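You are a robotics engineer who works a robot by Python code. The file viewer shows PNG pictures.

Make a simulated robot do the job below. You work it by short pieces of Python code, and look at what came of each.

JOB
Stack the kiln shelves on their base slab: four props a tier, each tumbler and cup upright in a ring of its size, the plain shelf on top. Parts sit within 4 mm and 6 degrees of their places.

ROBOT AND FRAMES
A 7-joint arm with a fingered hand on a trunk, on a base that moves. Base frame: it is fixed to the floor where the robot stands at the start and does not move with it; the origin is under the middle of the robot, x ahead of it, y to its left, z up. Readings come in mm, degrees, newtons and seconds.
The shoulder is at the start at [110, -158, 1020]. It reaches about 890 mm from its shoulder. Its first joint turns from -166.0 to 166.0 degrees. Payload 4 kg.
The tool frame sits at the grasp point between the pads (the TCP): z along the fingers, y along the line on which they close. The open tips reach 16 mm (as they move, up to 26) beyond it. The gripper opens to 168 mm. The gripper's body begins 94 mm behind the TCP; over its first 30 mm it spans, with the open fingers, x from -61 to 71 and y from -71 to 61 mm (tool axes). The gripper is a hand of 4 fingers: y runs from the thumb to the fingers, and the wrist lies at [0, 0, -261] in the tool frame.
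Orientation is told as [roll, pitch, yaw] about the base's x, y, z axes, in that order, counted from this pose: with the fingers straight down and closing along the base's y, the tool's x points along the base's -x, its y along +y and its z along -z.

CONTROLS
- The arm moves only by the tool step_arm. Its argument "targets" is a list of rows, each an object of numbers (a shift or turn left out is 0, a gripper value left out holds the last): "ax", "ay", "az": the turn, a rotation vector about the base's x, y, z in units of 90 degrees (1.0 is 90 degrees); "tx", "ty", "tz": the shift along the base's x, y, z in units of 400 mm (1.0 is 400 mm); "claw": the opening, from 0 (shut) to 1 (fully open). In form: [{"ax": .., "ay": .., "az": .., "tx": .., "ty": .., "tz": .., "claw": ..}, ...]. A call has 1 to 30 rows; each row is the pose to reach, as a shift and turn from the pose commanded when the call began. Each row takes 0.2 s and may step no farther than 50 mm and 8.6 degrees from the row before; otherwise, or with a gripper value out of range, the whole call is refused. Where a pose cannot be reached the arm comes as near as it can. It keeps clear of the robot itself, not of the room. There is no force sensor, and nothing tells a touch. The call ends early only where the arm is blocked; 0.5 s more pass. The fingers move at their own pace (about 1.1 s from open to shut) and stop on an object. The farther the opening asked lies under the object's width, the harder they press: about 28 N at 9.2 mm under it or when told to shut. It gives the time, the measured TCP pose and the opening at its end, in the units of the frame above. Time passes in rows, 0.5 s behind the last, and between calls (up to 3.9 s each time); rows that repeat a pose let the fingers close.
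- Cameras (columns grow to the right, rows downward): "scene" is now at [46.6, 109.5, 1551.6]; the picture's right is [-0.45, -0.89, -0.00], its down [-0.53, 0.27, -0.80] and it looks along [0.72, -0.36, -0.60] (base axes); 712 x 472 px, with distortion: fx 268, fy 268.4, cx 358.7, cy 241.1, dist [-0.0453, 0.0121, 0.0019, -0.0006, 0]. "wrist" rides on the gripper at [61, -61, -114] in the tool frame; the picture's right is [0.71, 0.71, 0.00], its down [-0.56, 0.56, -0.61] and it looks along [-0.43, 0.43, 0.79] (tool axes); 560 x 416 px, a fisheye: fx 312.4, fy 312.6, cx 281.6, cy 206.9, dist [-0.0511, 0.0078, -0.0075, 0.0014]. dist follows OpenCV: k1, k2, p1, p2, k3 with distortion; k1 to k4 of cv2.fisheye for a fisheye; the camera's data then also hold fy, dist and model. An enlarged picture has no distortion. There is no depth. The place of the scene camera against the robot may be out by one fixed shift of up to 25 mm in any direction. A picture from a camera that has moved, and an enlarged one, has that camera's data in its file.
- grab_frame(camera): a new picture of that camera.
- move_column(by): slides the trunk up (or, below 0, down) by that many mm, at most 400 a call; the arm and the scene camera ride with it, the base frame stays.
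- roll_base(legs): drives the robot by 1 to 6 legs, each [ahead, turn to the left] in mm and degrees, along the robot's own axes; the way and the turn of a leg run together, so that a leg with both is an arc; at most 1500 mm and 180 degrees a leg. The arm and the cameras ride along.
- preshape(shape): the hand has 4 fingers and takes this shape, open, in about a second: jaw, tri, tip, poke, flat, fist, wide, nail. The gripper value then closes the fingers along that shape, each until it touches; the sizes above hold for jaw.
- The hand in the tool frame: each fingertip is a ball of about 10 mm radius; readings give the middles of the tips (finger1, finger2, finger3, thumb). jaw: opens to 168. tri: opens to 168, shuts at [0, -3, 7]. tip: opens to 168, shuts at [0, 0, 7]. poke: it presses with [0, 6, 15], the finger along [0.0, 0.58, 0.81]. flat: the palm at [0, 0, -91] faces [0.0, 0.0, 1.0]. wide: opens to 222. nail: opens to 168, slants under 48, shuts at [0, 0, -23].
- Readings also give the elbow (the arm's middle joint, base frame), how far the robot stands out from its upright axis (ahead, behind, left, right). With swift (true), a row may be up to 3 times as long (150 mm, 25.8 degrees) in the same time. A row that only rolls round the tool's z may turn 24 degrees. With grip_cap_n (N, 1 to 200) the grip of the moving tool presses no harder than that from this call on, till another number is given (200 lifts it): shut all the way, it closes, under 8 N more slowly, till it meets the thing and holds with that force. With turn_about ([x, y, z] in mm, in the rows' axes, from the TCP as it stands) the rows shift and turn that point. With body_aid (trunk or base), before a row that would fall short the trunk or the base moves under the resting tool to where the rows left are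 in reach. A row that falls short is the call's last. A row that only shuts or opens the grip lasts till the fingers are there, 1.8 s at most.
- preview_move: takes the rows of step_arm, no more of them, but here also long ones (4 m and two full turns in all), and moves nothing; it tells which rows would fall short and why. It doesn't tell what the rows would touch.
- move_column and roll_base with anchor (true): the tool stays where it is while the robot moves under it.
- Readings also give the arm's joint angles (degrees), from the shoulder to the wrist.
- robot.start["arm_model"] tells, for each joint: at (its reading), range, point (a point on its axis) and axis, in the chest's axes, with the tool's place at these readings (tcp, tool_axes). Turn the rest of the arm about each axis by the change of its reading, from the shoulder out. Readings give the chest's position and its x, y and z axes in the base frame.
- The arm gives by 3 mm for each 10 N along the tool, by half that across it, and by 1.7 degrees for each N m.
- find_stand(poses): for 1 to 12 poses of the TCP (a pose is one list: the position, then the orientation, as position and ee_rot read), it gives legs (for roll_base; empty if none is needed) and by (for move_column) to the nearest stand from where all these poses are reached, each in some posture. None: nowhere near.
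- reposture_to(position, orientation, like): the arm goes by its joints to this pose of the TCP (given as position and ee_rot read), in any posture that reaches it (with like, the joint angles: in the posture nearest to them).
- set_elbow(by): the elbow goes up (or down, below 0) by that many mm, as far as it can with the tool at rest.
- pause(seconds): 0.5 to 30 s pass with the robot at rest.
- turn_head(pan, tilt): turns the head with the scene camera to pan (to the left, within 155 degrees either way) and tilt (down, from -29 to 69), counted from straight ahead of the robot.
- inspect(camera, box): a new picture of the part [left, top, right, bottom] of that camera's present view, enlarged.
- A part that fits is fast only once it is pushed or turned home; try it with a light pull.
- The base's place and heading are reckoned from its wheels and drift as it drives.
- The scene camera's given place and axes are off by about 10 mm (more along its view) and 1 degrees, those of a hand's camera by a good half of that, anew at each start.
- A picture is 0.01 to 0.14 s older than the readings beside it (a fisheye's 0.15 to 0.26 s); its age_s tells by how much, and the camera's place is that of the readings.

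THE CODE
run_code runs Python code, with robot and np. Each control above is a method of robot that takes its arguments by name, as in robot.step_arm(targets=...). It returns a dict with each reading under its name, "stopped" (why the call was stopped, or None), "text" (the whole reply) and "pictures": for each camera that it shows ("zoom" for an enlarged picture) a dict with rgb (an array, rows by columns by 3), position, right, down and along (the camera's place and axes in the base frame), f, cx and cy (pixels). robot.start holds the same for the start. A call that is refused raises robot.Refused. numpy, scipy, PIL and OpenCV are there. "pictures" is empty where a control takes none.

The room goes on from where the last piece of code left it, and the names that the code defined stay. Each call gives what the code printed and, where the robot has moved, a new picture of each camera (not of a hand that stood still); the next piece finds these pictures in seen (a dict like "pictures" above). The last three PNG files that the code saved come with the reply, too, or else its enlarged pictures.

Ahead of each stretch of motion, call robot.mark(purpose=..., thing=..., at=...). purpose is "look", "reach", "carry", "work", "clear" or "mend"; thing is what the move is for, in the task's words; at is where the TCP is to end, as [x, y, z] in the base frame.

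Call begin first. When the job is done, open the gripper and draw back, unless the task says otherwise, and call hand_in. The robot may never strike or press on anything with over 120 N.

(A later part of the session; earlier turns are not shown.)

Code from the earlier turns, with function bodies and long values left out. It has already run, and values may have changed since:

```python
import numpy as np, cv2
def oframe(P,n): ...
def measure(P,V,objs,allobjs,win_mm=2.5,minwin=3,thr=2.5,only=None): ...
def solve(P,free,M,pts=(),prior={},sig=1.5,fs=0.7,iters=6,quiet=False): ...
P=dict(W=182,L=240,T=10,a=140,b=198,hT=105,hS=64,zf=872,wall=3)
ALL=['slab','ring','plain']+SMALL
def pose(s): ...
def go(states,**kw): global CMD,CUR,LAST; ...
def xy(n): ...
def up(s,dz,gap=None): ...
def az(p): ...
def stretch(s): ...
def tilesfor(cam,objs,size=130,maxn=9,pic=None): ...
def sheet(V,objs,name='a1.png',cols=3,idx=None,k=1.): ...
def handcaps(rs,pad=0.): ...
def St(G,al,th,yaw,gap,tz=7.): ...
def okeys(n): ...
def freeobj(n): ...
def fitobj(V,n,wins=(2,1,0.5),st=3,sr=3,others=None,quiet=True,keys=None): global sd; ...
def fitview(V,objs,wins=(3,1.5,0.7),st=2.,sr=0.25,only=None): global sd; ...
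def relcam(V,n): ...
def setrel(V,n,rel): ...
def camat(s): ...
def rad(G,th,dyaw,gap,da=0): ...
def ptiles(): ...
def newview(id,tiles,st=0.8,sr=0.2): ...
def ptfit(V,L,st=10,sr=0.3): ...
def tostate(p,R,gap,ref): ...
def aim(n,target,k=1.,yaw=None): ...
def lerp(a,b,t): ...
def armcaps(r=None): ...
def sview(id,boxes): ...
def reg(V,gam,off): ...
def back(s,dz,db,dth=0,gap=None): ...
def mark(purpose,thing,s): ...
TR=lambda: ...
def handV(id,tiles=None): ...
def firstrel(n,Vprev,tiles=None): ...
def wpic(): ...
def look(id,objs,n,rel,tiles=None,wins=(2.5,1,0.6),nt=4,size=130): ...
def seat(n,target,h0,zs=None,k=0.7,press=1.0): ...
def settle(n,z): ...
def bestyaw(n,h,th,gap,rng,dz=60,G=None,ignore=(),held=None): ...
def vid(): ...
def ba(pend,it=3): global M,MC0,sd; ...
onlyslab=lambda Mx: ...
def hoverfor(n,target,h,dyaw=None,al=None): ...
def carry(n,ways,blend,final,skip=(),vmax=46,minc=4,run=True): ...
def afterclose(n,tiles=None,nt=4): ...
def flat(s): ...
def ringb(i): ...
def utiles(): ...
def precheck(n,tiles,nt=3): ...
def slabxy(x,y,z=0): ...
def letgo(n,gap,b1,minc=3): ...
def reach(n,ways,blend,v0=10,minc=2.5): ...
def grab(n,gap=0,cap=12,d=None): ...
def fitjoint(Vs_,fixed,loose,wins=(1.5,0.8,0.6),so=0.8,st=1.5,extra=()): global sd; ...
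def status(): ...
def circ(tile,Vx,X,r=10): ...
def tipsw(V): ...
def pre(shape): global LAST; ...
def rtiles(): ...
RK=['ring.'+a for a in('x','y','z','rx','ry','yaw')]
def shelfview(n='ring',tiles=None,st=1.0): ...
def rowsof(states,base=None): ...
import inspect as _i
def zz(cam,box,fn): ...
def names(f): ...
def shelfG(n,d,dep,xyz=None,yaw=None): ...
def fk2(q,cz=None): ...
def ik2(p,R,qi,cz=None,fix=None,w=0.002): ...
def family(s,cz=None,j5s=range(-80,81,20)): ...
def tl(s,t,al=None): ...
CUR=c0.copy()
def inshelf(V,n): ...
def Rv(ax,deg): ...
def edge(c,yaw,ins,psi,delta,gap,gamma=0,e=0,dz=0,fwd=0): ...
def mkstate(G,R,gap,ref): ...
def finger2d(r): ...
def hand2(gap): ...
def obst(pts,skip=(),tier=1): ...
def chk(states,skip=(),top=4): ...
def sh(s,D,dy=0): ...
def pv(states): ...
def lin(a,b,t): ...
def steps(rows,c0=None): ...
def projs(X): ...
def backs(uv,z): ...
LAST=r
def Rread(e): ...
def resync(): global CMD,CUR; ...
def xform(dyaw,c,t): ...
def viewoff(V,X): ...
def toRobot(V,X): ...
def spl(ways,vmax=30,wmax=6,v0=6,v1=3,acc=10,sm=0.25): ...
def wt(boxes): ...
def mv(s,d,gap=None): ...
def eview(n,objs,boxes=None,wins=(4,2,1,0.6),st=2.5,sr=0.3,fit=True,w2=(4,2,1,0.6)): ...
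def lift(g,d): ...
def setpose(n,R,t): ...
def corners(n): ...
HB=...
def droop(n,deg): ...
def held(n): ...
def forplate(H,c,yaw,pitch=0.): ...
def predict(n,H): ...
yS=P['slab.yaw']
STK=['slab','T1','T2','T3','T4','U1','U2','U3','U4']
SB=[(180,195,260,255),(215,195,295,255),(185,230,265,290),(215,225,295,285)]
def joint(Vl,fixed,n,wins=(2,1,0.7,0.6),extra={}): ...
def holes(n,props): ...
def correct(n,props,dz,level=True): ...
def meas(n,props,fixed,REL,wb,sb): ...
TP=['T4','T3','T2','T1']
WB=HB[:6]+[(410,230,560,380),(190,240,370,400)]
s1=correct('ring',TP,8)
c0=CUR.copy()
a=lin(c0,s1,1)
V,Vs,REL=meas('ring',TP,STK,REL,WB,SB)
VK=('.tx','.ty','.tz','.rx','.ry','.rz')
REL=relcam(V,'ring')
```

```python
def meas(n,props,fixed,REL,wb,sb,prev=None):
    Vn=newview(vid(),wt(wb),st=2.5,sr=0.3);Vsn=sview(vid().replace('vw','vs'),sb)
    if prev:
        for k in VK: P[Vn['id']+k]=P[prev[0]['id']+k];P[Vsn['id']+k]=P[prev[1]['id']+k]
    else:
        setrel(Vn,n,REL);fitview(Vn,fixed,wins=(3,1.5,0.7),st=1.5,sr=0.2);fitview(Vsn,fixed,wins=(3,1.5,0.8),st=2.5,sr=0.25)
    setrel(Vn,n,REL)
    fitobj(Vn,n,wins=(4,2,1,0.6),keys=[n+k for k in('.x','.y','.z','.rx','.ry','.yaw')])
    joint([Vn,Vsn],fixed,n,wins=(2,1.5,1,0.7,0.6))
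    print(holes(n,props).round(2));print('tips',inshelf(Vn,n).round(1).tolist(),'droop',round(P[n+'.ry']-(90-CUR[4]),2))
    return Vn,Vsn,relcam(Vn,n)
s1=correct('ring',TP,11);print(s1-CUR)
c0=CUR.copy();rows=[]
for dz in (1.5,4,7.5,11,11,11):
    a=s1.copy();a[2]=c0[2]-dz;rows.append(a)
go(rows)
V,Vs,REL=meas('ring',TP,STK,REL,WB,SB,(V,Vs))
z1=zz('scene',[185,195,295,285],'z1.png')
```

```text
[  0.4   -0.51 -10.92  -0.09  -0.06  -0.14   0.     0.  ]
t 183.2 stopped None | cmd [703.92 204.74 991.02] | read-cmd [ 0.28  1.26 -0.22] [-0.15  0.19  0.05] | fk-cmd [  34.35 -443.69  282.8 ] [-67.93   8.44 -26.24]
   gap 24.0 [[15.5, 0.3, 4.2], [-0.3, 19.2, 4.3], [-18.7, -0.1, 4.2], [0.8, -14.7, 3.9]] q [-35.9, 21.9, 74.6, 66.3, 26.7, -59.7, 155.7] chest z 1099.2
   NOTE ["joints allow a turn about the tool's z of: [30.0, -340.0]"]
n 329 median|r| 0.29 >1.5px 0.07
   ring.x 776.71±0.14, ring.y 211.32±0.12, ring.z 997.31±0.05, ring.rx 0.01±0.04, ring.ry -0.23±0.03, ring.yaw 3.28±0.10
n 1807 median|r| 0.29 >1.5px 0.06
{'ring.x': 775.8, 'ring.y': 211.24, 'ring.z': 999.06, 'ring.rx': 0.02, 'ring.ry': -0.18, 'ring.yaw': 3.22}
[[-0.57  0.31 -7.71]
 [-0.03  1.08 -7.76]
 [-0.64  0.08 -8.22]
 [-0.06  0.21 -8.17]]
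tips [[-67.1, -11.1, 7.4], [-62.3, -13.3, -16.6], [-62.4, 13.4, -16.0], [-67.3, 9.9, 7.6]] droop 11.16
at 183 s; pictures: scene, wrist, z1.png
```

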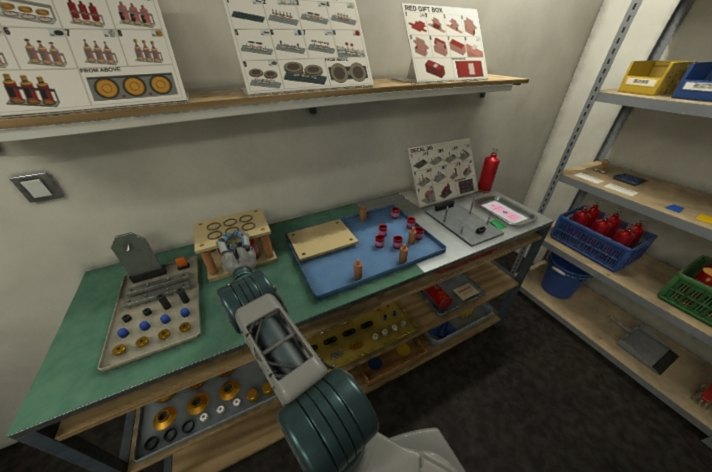

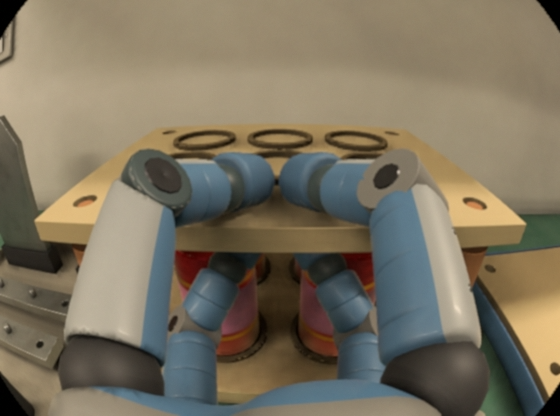

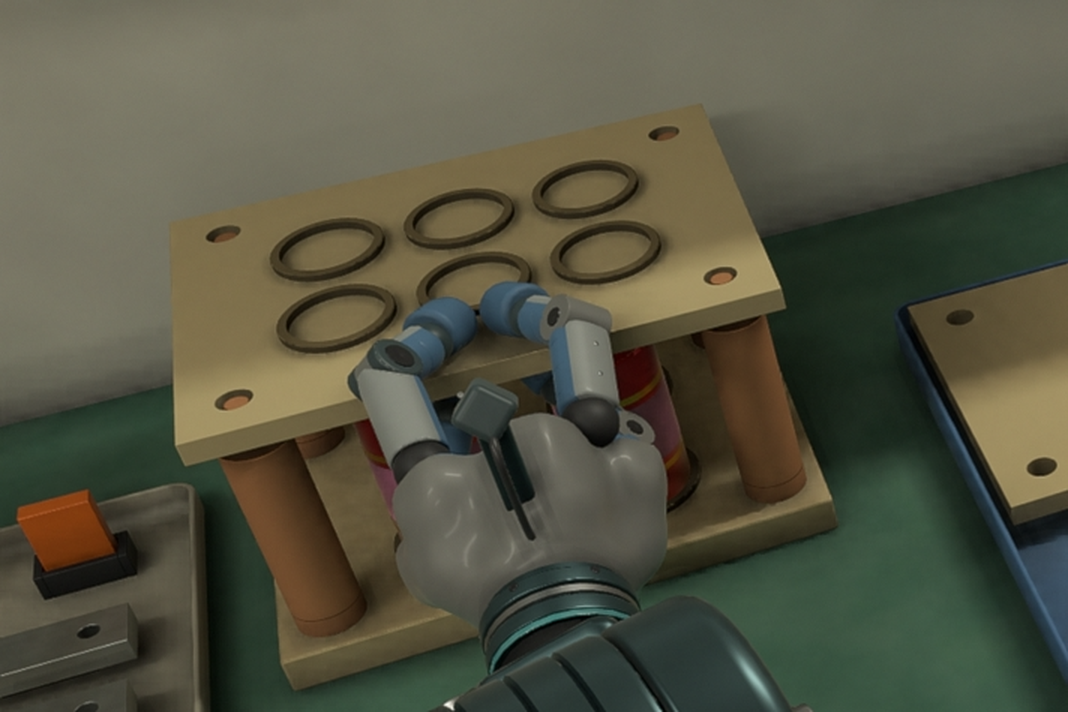

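```python
c0=CUR.copy();c0[0]+=0.2;c0[1]-=0.3
go([up(c0,-3),up(c0,-7),up(c0,-10),up(c0,-11)])
robot.mark(purpose='clear',thing='ringed kiln shelf',at=(pose(CUR)[0]+[-55,-3,0]).round(1).tolist())
go([up(c0,-12.4,28)])
Rr=Rv([0,0,1],yS);setpose('ring',Rr,np.array([775.9,211.1,988.0]))
Vs=sview(vid().replace('vw','vs'),SB);fitview(Vs,STK,wins=(3,1.5,0.8),st=2.5,sr=0.25)
V=newview(vid(),wt(WB),st=2.5,sr=0.3);fitview(V,['ring'],wins=(4,2,1),st=2.5,sr=0.4)
joint([V,Vs],STK,'ring',wins=(2,1.5,1,0.7,0.6));print(holes('ring',TP).round(2),inshelf(V,'ring').round(1))
z1=zz('scene',[185,195,295,285],'z1.png')
```

```text
t 184.5 stopped None | cmd [704.12 204.44 980.02] | read-cmd [-0.02  1.86  1.58] [-0.16  0.12  0.12] | fk-cmd [  38.59 -446.92  286.1 ] [-67.73   8.45 -26.46]
   gap 23.9 [[15.5, 0.3, 4.2], [-0.3, 19.2, 4.3], [-18.7, -0.1, 4.2], [0.8, -14.7, 3.9]] q [-35.8, 21.8, 76.6, 64.5, 26.9, -60.0, 155.9] chest z 1099.3
   NOTE ["joints allow a turn about the tool's z of: [30.0, -340.0]"]
t 186.0 stopped None | cmd [704.12 204.44 978.62] | read-cmd [-0.82  0.26  1.88] [-0.1  -0.11  0.33] | fk-cmd [  37.7  -447.37  287.06] [-67.78   8.25 -26.5 ]
   gap 27.1 [[18.4, -0.4, 5.2], [0.2, 20.6, 4.0], [-21.1, -0.2, 5.0], [0.5, -19.2, 4.9]] q [-35.7, 21.7, 77.4, 63.6, 26.8, -60.0, 155.8] chest z 1099.6
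   NOTE ["joints allow a turn about the tool's z of: [30.0, -340.0]"]
n 473 median|r| 0.41 >1.5px 0.11
   vs75.tx 0.84±1.16, vs75.ty 0.49±1.51, vs75.tz 0.79±1.62, vs75.rx -0.06±0.06, vs75.ry -0.02±0.10, vs75.rz 0.08±0.07
n 192 median|r| 0.2 >1.5px 0.1
   vw76.tx 1.57±0.16, vw76.ty 3.16±0.66, vw76.tz 1.88±0.14, vw76.rx 0.06±0.06, vw76.ry 0.01±0.03, vw76.rz -0.00±0.14
n 1636 median|r| 0.26 >1.5px 0.08
{'ring.x': 777.12, 'ring.y': 210.94, 'ring.z': 987.75, 'ring.rx': -0.0, 'ring.ry': -0.02, 'ring.yaw': 3.36}
[[  0.47   0.16 -19.24]
 [  1.49   0.96 -19.23]
 [  0.89  -0.38 -19.29]
 [  1.    -0.28 -19.3 ]] [[-67.4 -13.5   8.8]
 [-63.2 -15.6 -18.7]
 [-61.9  14.2 -18.8]
 [-67.7  12.4   9.3]]
at 186 s; pictures: scene, wrist, z1.png
```

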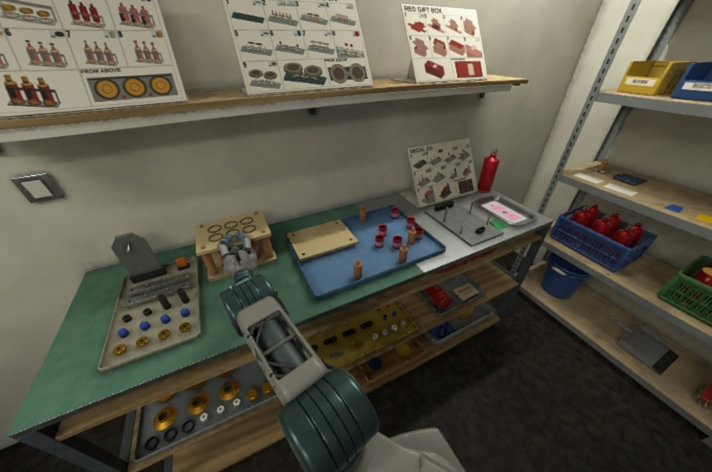

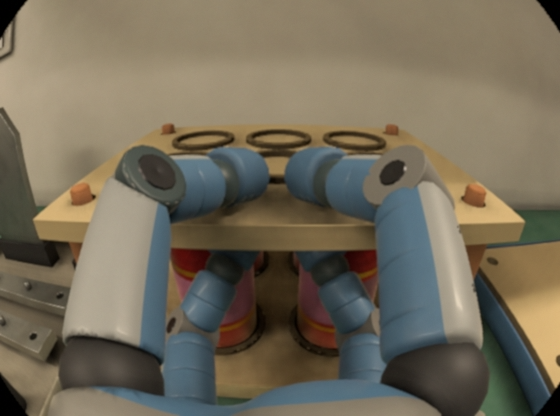

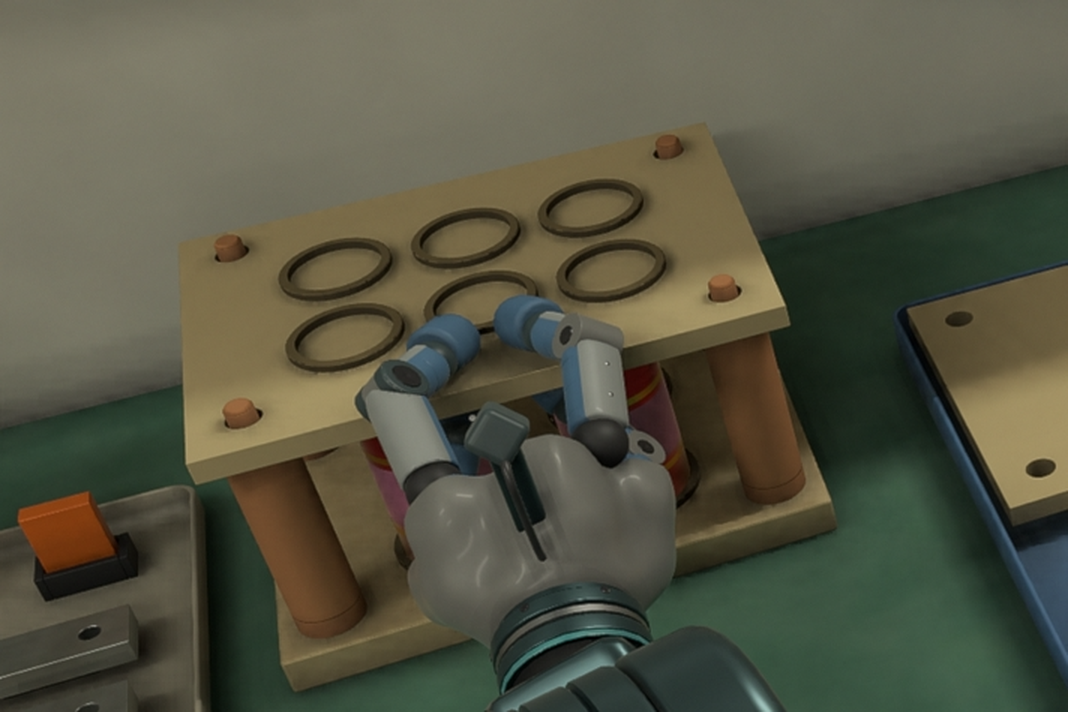

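```python
go([up(CUR,-0.5,31.5)])
V=newview(vid(),wt(WB),st=2.5,sr=0.3);fitview(V,['ring'],wins=(4,2,1),st=2.5,sr=0.4);print(inshelf(V,'ring').round(1))
zz('wrist',[200,130,360,290],'z2.png')
z1=zz('scene',[200,215,270,270],'z1.png')
```

```text
t 186.7 stopped None | cmd [704.12 204.44 978.12] | read-cmd [0.68 1.16 3.78] [-0.12 -0.25  0.27] | fk-cmd [  38.09 -446.9   288.34] [-67.89   8.11 -26.48]
   gap 32.0 [[18.8, 0.8, 4.0], [-0.2, 21.5, 4.3], [-22.7, -0.4, 4.3], [0.3, -18.7, 4.2]] q [-35.6, 21.6, 77.4, 63.5, 26.7, -60.0, 155.7] chest z 1099.6
   NOTE ["joints allow a turn about the tool's z of: [30.0, -340.0]"]
n 188 median|r| 0.23 >1.5px 0.11
   vw77.tx 2.20±0.16, vw77.ty 1.73±0.67, vw77.tz 0.61±0.14, vw77.rx 0.07±0.06, vw77.ry -0.02±0.03, vw77.rz 0.10±0.14
[[-68.  -14.6   7.9]
 [-62.2 -15.8 -19.6]
 [-61.9  15.6 -20. ]
 [-67.7  12.3   8.6]]
at 187 s; pictures: scene, wrist, z2.png, z1.png
```

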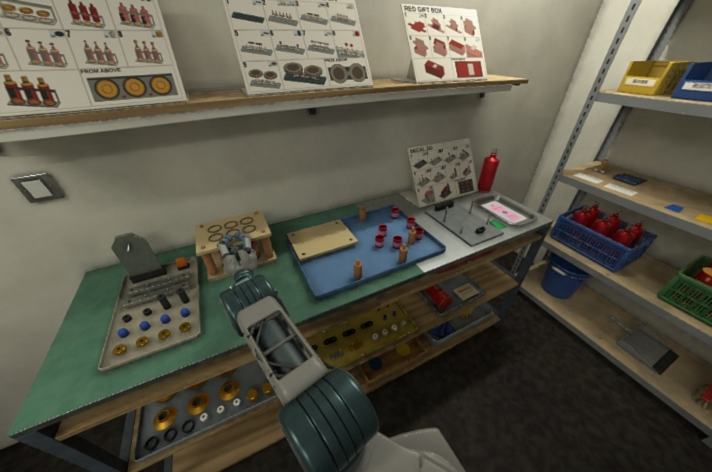

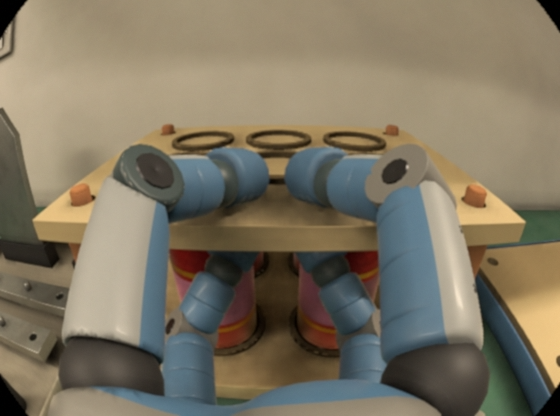

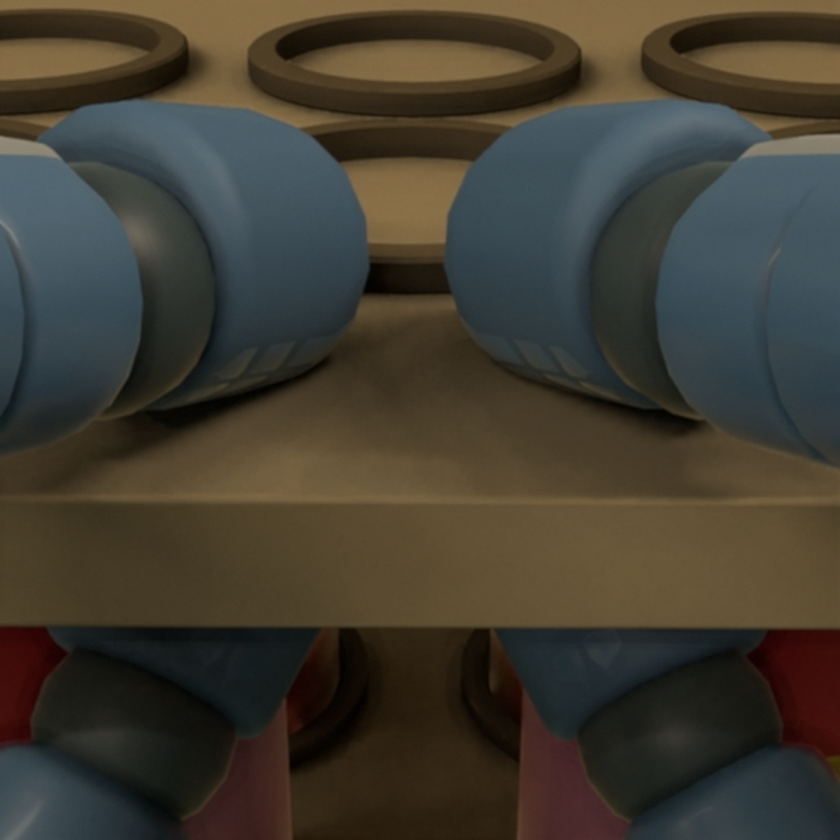

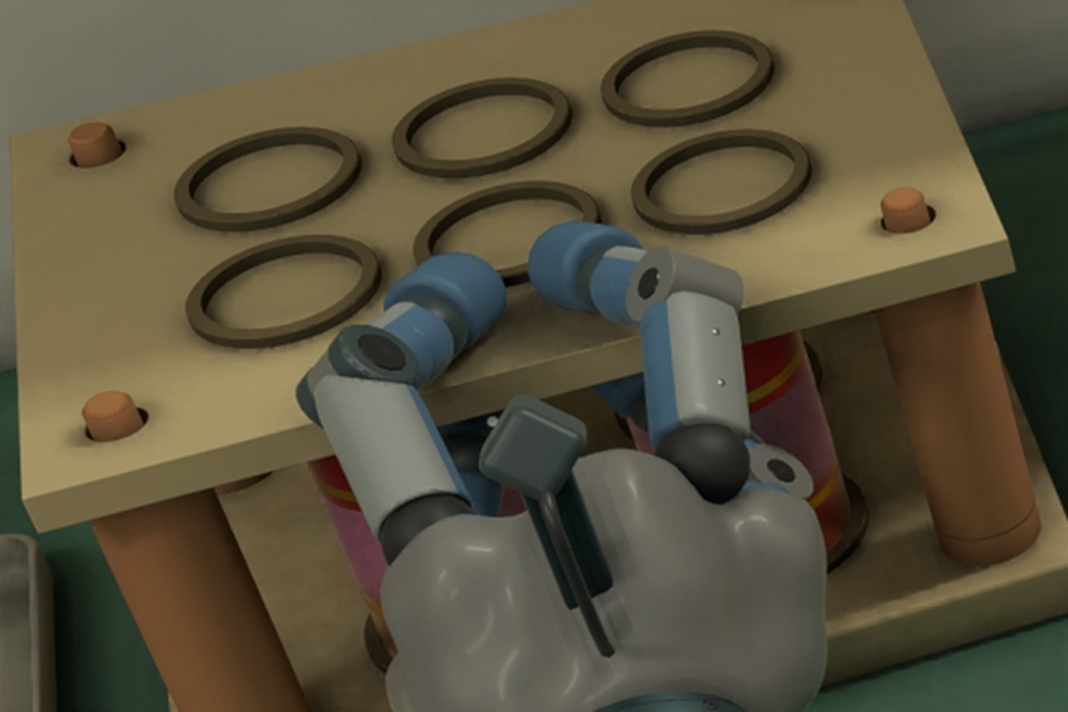

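```python
s=up(CUR,2.5,31.5)
go([s,s],grip_cap_n=1)
V=newview(vid(),wt(WB),st=2.5,sr=0.3);fitview(V,['ring'],wins=(4,2,1),st=2.5,sr=0.4);print(inshelf(V,'ring').round(1))
zz('wrist',[200,130,360,290],'z2.png')
z1=zz('scene',[200,215,270,270],'z1.png')
```

```text
t 187.6 stopped None | cmd [704.12 204.44 980.62] | read-cmd [0.18 1.06 1.58] [-0.09 -0.03  0.26] | fk-cmd [  36.95 -447.2   285.49] [-67.93   8.3  -26.38]
   gap 32.8 [[18.8, 0.8, 4.0], [0.5, 22.3, 4.2], [-23.5, -0.2, 5.2], [0.3, -18.7, 4.2]] q [-35.6, 21.7, 77.0, 64.1, 26.6, -60.0, 155.6] chest z 1099.6
   NOTE ["joints allow a turn about the tool's z of: [30.0, -340.0]"]
n 190 median|r| 0.22 >1.5px 0.09
   vw78.tx 2.32±0.16, vw78.ty 2.08±0.67, vw78.tz 0.31±0.14, vw78.rx 0.09±0.06, vw78.ry -0.02±0.03, vw78.rz 0.12±0.14
[[-68.3 -15.    8.6]
 [-62.6 -17.3 -19. ]
 [-61.2  15.6 -19.8]
 [-68.   11.9   9.3]]
at 188 s; pictures: scene, wrist, z2.png, z1.png
```

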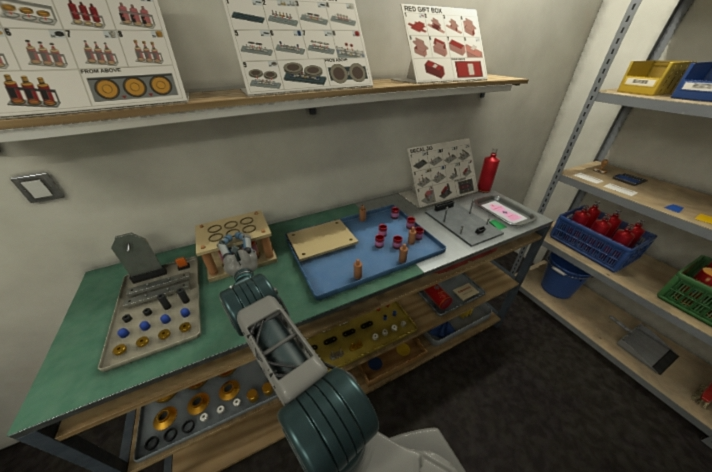

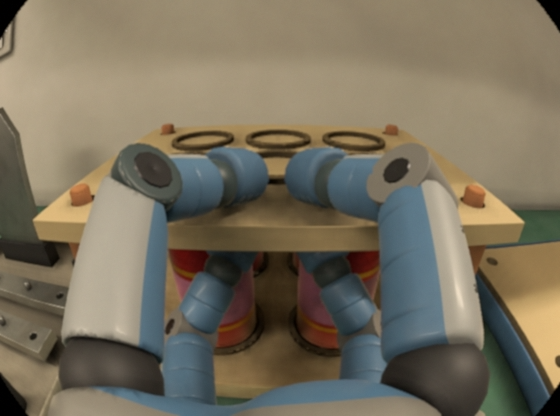

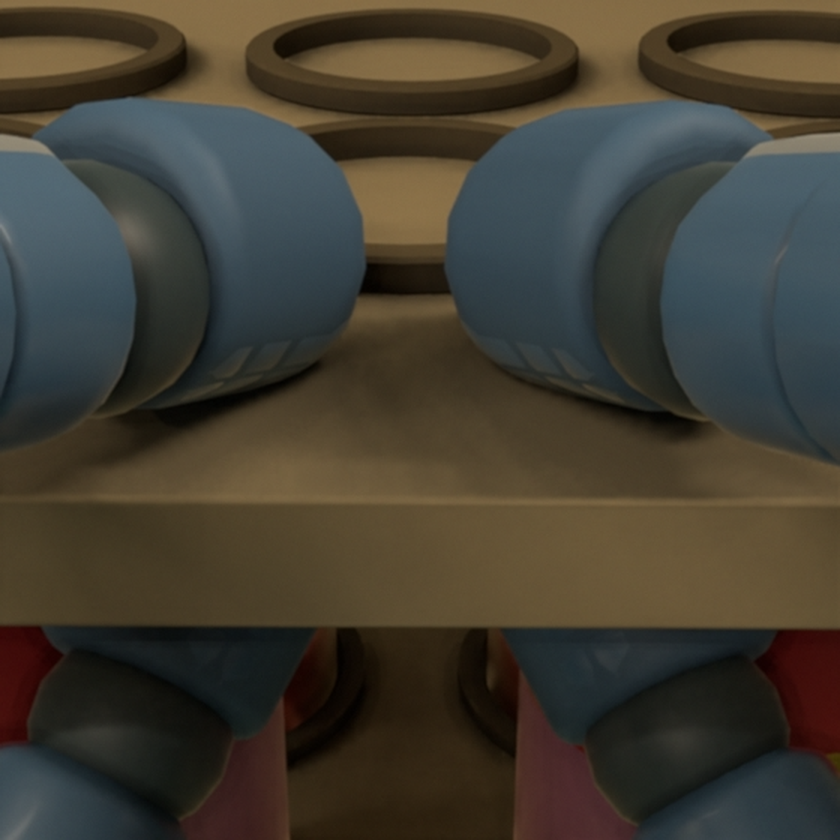

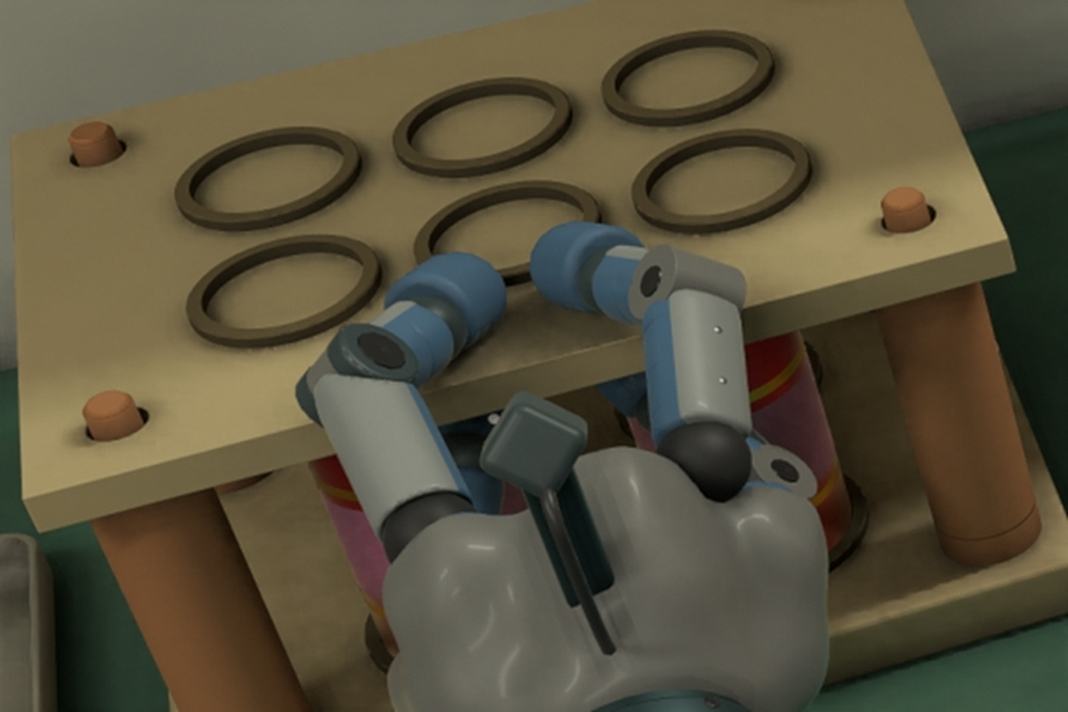

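```python
s=up(CUR,3,36)
go([s,s])
V=newview(vid(),wt(WB),st=2.5,sr=0.3);fitview(V,['ring'],wins=(4,2,1),st=2.5,sr=0.4);print(inshelf(V,'ring').round(1))
zz('wrist',[200,130,360,290],'z2.png')
z1=zz('scene',[200,215,270,270],'z1.png')
print({k:round(P[k],1) for k in ('rb.ri','rb.ro')})
```

```text
t 189.0 stopped None | cmd [704.12 204.44 983.62] | read-cmd [-0.12 -0.44 -0.22] [-0.26  0.14  0.32] | fk-cmd [  36.09 -444.44  284.18] [-67.93   8.37 -26.07]
   gap 36.4 [[20.8, -0.4, 4.2], [-0.1, 25.4, 3.7], [-25.3, -0.1, 4.0], [0.0, -19.8, 3.9]] q [-35.8, 21.8, 76.2, 64.9, 26.5, -59.8, 155.6] chest z 1099.6
   NOTE ["joints allow a turn about the tool's z of: [30.0, -340.0]"]
n 141 median|r| 0.2 >1.5px 0.13
   vw79.tx 2.33±0.18, vw79.ty 0.97±0.92, vw79.tz -0.07±0.15, vw79.rx -0.02±0.10, vw79.ry -0.07±0.04, vw79.rz 0.24±0.19
[[-68.3 -15.3  12.7]
 [-62.4 -18.8 -19.7]
 [-61.8  17.  -19.5]
 [-68.2  13.1  11.7]]
{'rb.ri': 27.4, 'rb.ro': 31.3}
at 189 s; pictures: scene, wrist, z2.png, z1.png
```

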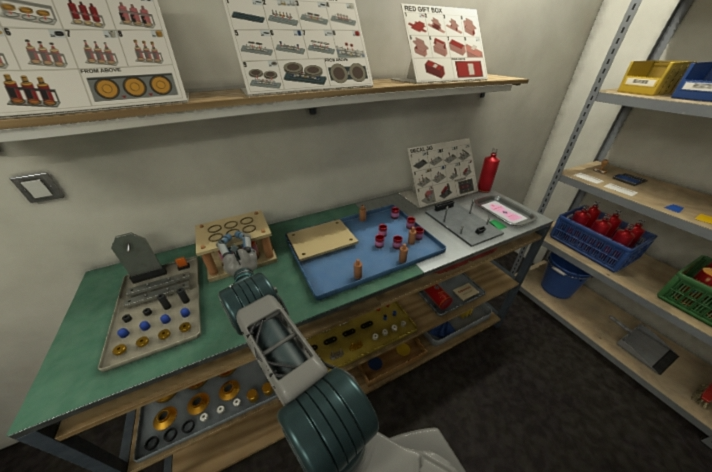

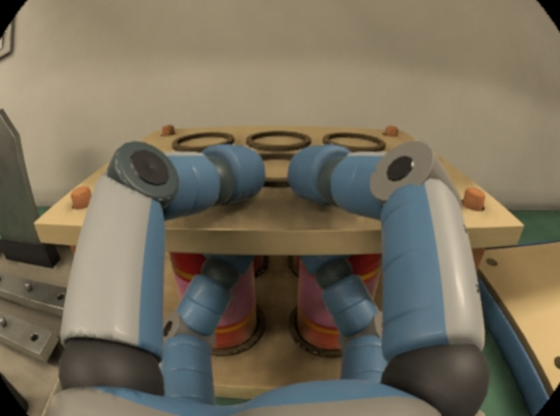

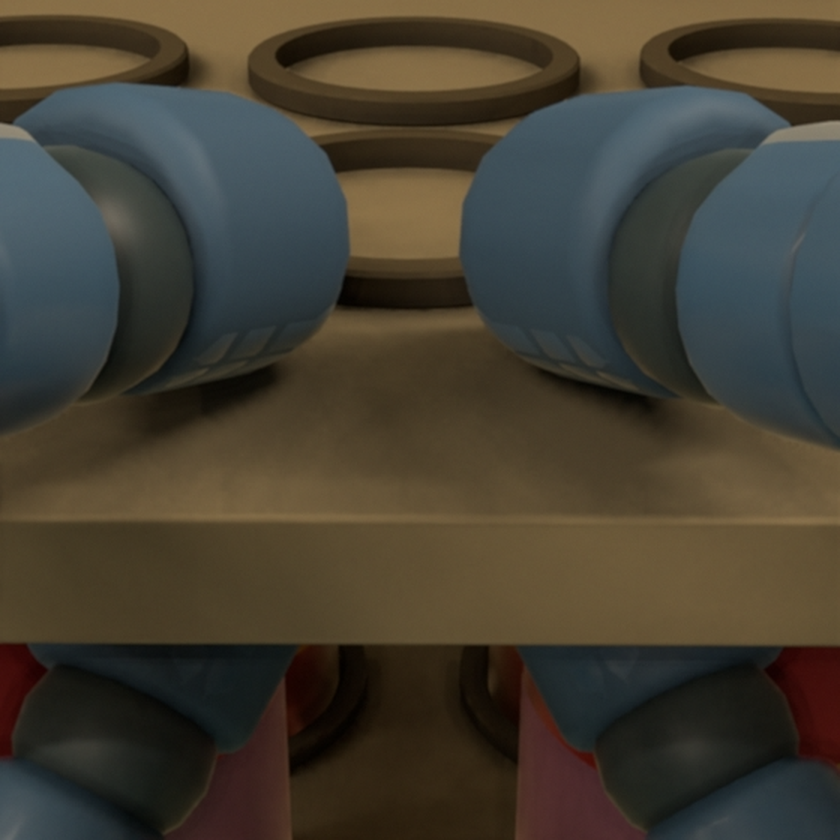

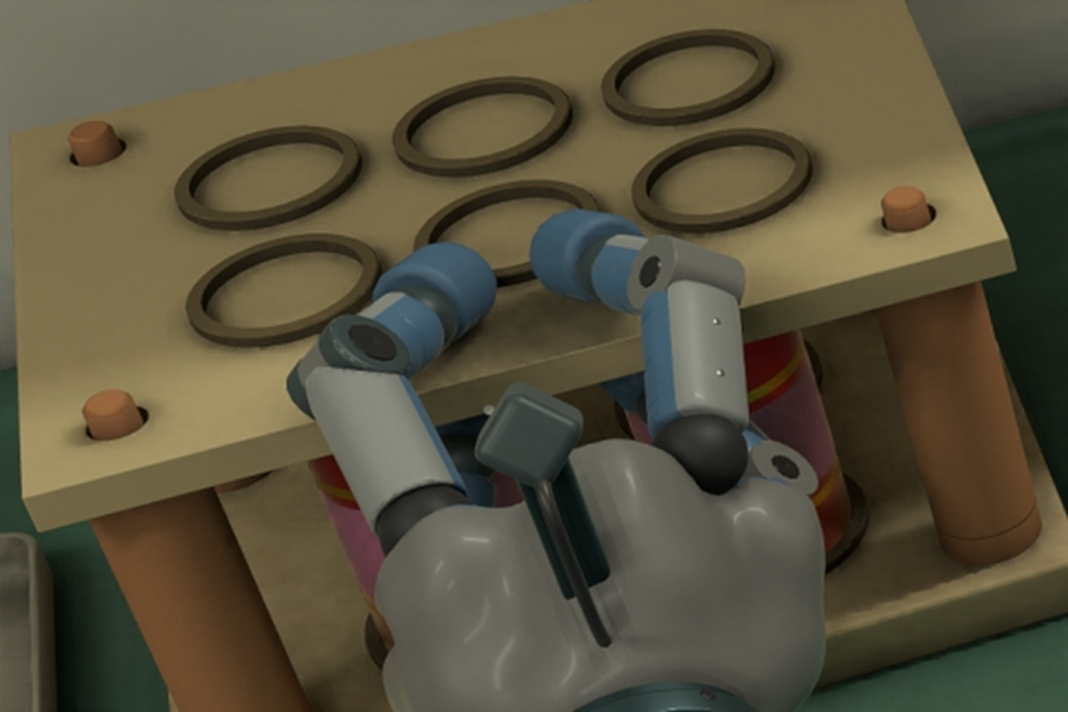

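```python
c0=CUR.copy();ex=Rv([0,0,1],yS)[:,0]
go([mv(c0,-2*ex+[0,0,-0.6]),mv(c0,-6*ex+[0,0,-0.7])])
Vs=sview(vid().replace('vw','vs'),SB);fitview(Vs,STK,wins=(3,1.5,0.8),st=2.5,sr=0.25)
fitobj(Vs,'ring',wins=(3,1.5,0.8),keys=['ring.x','ring.y','ring.yaw'])
z1=zz('scene',[200,215,270,270],'z1.png')
```

```text
t 189.8 stopped None | cmd [698.13 204.12 982.92] | read-cmd [-0.33  0.28 -0.02] [-0.26  0.14  0.32] | fk-cmd [  38.76 -446.19  280.81] [-67.07   8.89 -26.63]
   gap 35.1 [[20.8, -0.4, 4.2], [-0.1, 25.4, 3.7], [-24.8, -0.3, 4.7], [0.0, -19.8, 3.9]] q [-36.7, 22.8, 75.7, 66.5, 27.2, -60.8, 156.4] chest z 1099.7
   NOTE ["joints allow a turn about the tool's z of: [30.0, -340.0]"]
n 480 median|r| 0.35 >1.5px 0.13
   vs80.tx 0.62±1.16, vs80.ty 0.29±1.50, vs80.tz 1.26±1.64, vs80.rx -0.04±0.06, vs80.ry -0.02±0.10, vs80.rz 0.09±0.07
n 788 median|r| 0.21 >1.5px 0.02
   ring.x 778.48±0.09, ring.y 211.12±0.06, ring.yaw 3.39±0.06
at 190 s; pictures: scene, wrist, z1.png
```

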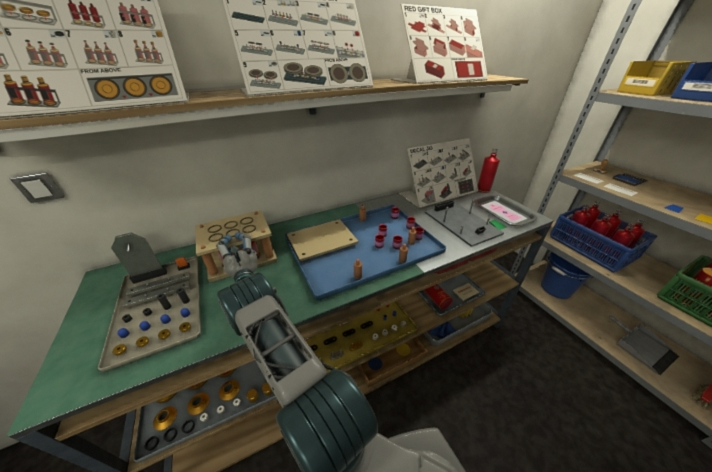

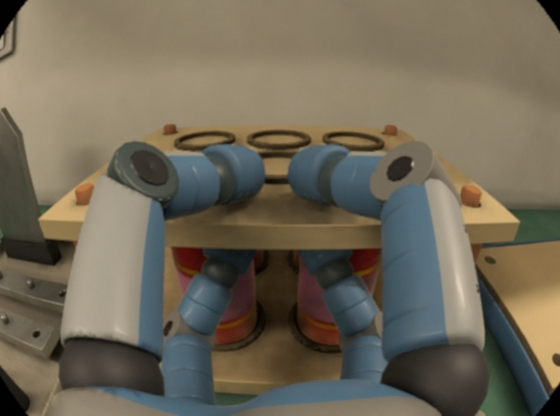

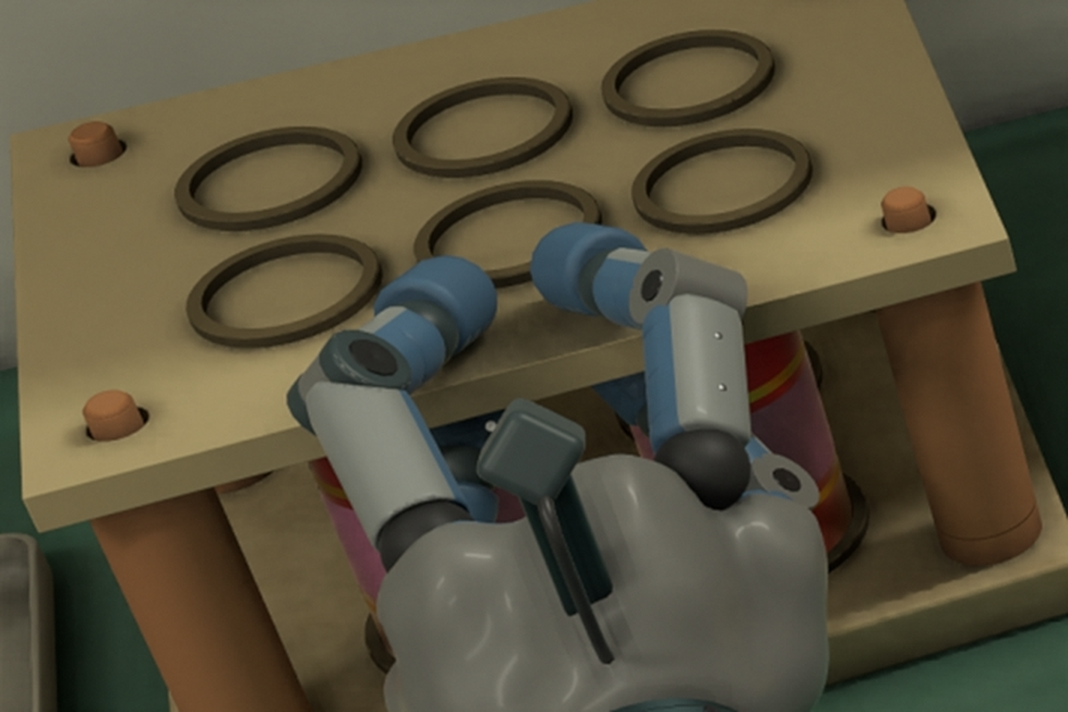

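```python
P['ring.x'],P['ring.y'],P['ring.z'],P['ring.yaw'],P['ring.rx'],P['ring.ry']=777.1,210.9,987.9,3.36,0.,0.
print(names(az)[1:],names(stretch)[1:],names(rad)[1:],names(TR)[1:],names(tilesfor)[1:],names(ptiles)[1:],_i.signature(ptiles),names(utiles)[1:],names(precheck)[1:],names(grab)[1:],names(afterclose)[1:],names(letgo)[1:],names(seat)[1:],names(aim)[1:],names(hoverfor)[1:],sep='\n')
J1=np.array([157.4,5.5])
def azm(G): return np.degrees(np.arctan2(G[1]-J1[1],G[0]-J1[0]))
def cst(G,th,dy,gap):
    a=azm(G);return St(G,a,th,a+dy,gap,7.)
def strx(s):
    p,R=pose(s);w=p-261*R[:,2];return np.hypot(np.hypot(*(w[:2]-J1))-166,w[2]-1099.5)
def ringxy(i,j):
    R,t=oframe(P,'ring');return (t+R@[31*i,58*j,0])[:2]
def need(xy_,z,lim=536):
    for th in range(0,35):
        if strx(cst([*xy_,z],th,0,0))<lim: return th
for n in ['S1','S2','S3','S4']: print(n,np.round(xy(n)[:2]),need(xy(n)[:2],902),need(xy(n)[:2],970))
for n in ['C1','C2','C3','C4','C5','C6']: print(n,np.round(xy(n)[:2]),need(xy(n)[:2],888),need(xy(n)[:2],960))
for n in TP: print('pin',n,need(xy(n)[:2],988+46+20))
for i in (1,-1):
    for j in (1,0,-1): print('ring',i,j,need(ringxy(i,j),988+33+16))
```

```text
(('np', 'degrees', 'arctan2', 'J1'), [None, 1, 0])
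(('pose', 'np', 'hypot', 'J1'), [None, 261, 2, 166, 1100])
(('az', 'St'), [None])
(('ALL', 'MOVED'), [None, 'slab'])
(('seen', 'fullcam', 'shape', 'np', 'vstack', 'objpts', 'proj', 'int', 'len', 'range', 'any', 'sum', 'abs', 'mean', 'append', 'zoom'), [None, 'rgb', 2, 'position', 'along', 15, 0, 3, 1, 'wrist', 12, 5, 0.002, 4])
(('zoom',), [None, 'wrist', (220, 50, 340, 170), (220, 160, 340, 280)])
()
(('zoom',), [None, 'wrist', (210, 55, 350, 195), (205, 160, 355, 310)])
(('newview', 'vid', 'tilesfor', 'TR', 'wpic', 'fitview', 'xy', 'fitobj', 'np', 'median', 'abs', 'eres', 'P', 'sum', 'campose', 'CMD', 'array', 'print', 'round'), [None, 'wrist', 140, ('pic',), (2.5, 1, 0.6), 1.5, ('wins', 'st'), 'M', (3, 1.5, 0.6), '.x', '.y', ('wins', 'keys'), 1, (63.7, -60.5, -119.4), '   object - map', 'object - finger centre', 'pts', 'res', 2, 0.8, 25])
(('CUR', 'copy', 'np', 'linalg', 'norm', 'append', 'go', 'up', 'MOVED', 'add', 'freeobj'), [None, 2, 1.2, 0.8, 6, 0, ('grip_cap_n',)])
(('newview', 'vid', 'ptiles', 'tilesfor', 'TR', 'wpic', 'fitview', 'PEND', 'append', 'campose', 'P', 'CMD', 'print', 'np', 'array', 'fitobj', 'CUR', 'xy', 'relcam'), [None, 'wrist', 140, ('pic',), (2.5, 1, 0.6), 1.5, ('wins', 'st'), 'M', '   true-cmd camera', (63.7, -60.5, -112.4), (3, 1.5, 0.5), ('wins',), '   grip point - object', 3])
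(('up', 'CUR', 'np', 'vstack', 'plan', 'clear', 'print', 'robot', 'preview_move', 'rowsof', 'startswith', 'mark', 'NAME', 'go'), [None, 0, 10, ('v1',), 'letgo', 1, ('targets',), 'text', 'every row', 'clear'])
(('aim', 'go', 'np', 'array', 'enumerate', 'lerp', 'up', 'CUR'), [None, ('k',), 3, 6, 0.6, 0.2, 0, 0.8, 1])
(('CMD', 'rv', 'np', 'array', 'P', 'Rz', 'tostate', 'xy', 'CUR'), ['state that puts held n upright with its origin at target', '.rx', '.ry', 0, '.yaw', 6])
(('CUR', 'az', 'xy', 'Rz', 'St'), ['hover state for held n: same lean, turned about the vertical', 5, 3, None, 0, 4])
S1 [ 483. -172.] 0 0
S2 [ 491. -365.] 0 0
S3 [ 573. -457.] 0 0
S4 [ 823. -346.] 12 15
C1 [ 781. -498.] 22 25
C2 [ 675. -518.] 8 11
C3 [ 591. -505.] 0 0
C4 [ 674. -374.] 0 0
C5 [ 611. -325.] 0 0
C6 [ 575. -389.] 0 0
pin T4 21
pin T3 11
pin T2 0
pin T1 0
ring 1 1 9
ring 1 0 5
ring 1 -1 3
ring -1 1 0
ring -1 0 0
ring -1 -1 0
at 190 s; pictures: none, as the robot has not moved
```

```python
hd=np.radians(LAST['robot x, y, heading'][2]);FW=294*np.array([np.cos(hd),np.sin(hd),0])
c0=CUR.copy()
gS4=cst([P['S4.x'],P['S4.y'],P['zf']+46],21,-225,50)
pre4=mv(up(gS4,80),-FW);print(gS4,pre4,strx(up(gS4,80)))
a=mv(c0,-22*ex+[0,0,-0.7]);b=mv(c0,-58*ex+[0,0,2],50)
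m=St([600,110,1022],0,72,-225,50);m2=St([550,-150,1015],-15,40,-240,50)
rows=spl([a,b,m,m2,pre4],vmax=42,wmax=7.5,v0=6,v1=4,acc=9,sm=0.5)
print(len(rows),steps(rows),chk(rows[3:],top=5),pv(rows));print(rows[:8].round(1))
print(chk([mv(pre4,FW*t) for t in np.linspace(0,1,20)]))
```

```text
[ 823.37 -345.51  901.48  -27.79   21.   -252.79   50.      7.  ] [ 529.7  -359.36  981.48  -27.79   21.   -252.79   50.      7.  ] 508.2382090748351
21 (np.float64(40.60212534276348), np.float64(7.220166530146319)) [('S2', (28.1, 17)), ('ring', (33.7, 0)), ('floor', (59.6, 0)), ('S1', (60.2, 10)), ('T2', (62.7, 0))] every row is in reach
[[ 695.   203.9  984.     2.9  101.3 -222.1   36.     7. ]
 [ 676.7  203.   984.1    2.9  101.3 -222.1   38.7    7. ]
 [ 651.1  200.8  986.3    2.9  101.1 -222.1   48.3    7. ]
 [ 637.9  183.6  993.2    2.5   95.6 -222.6   50.     7. ]
 [ 626.4  161.3 1002.     1.9   88.4 -223.4   50.     7. ]
 [ 614.9  138.9 1010.7    1.1   81.2 -224.1   50.     7. ]
 [ 603.3  116.5 1019.5    0.3   74.1 -224.8   50.     7. ]
 [ 594.5   81.6 1021.2   -1.    68.4 -226.6   50.     7. ]]
[('S2', (28.1, 0)), ('S4', (37.2, 19)), ('C4', (61.7, 11)), ('C5', (61.7, 5))]
at 190 s; pictures: scene, wrist
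```

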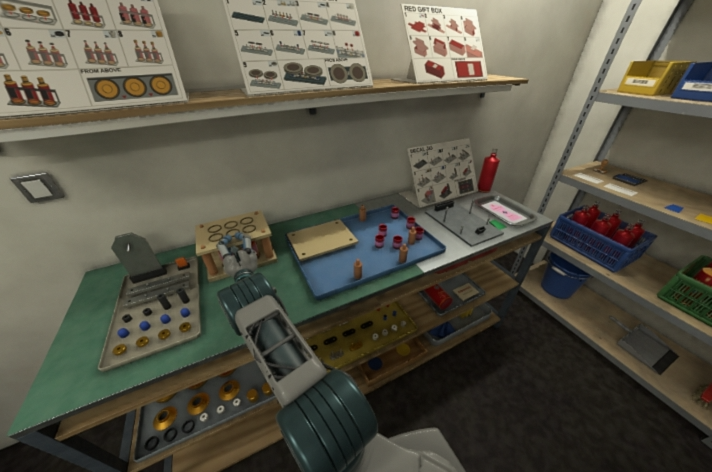

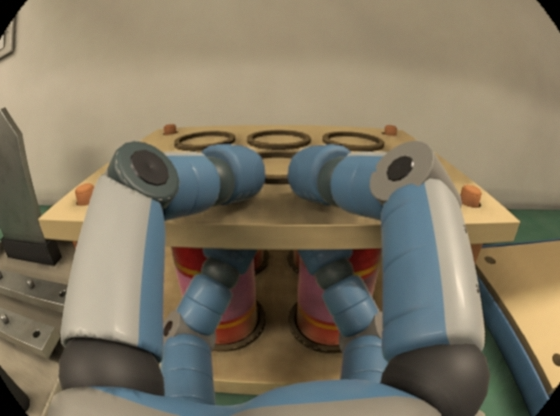

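```python
mark('clear','ringed kiln shelf',b)
go([mv(c0,-8*ex+[0,0,-0.5]),mv(c0,-26*ex+[0,0,-0.7],38),mv(c0,-46*ex,46),mv(c0,-56*ex+[0,0,1],50)])
rows=spl([m,m2,pre4],vmax=44,wmax=7.8,v0=12,v1=5,acc=12,sm=0.5)
print(len(rows),steps(rows),chk(rows,top=5),pv(rows))
assert chk(rows)[0][1][0]>15
mark('reach','short prop',gS4)
go(rows,grip_cap_n=12)
Vs=sview(vid().replace('vw','vs'),SB+[(285,210,365,270)]);fitview(Vs,STK+['plain'],wins=(3,1.5,0.8),st=2.5,sr=0.25)
fitobj(Vs,'ring',wins=(3,1.5,0.8),keys=RK)
for n in ('U1','U2','T1','T2'): 
    o=np.array([P[n+'.x'],P[n+'.y']]);fitobj(Vs,n,wins=(2,1,0.7),keys=[n+'.x',n+'.y']);print(n,np.array([P[n+'.x'],P[n+'.y']])-o)
z1=zz('scene',[185,195,295,285],'z1.png');zz('scene',[280,205,370,275],'z2.png');
```

```text
t 191.1 stopped None | cmd [642.2  201.13 983.92] | read-cmd [ 1.8   2.27 -0.82] [-0.26  0.14  0.32] | fk-cmd [  49.2  -436.94  266.99] [-63.29  10.43 -30.32]
   gap 50.7 [[33.3, 0.1, 7.1], [-0.3, 34.2, 6.1], [-35.0, -0.6, 5.3], [-0.4, -33.9, 6.4]] q [-51.2, 40.4, 70.7, 78.6, 27.8, -68.4, 159.0] chest z 1101.3
   NOTE ["joints allow a turn about the tool's z of: [30.0, -360.0]"]
18 (np.float64(41.618061283387476), np.float64(7.1129298406315)) [('ring', (27.1, 0)), ('S2', (28.1, 17)), ('floor', (42.3, 0)), ('U1', (55.0, 0)), ('U2', (58.5, 0))] every row is in reach
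t 195.3 stopped None | cmd [ 527.48 -358.19  988.02] | read-cmd [-1.08  1.49  0.58] [0.18 0.03 0.06] | fk-cmd [-394.79 -167.85  265.31] [-25.67  37.42  82.41]
   gap 50.8 [[33.3, 0.1, 7.1], [-0.3, 34.2, 6.1], [-35.0, -0.6, 5.3], [-0.4, -33.9, 6.4]] q [12.5, 23.8, 46.2, 55.8, -4.4, 57.3, 133.1] chest z 1101.2
   NOTE ["joints allow a turn about the tool's z of: [40.0, -300.0]"]
n 1004 median|r| 0.23 >1.5px 0.12
   vs81.tx 1.28±0.62, vs81.ty -0.75±1.09, vs81.tz 0.92±0.91, vs81.rx 0.01±0.04, vs81.ry 0.03±0.05, vs81.rz 0.09±0.05
n 840 median|r| 0.21 >1.5px 0.01
   ring.x 777.51±0.65, ring.y 210.97±0.10, ring.z 987.57±0.39, ring.rx 0.01±0.07, ring.ry -0.07±0.06, ring.yaw 3.36±0.08
n 68 median|r| 0.26 >1.5px 0.0
   U1.x 740.24±0.45, U1.y 168.49±0.15
U1 [0.68 0.07]
n 68 median|r| 0.18 >1.5px 0.03
   U2.x 735.70±0.43, U2.y 250.41±0.16
U2 [0.92 0.08]
n 91 median|r| 0.17 >1.5px 0.01
   T1.x 698.11±0.48, T1.y 308.78±0.14
T1 [-0.16 -0.04]
n 88 median|r| 0.18 >1.5px 0.05
   T2.x 710.21±0.54, T2.y 105.28±0.13
T2 [-0.12  0.  ]
at 195 s; pictures: scene, wrist, z1.png, z2.png
```

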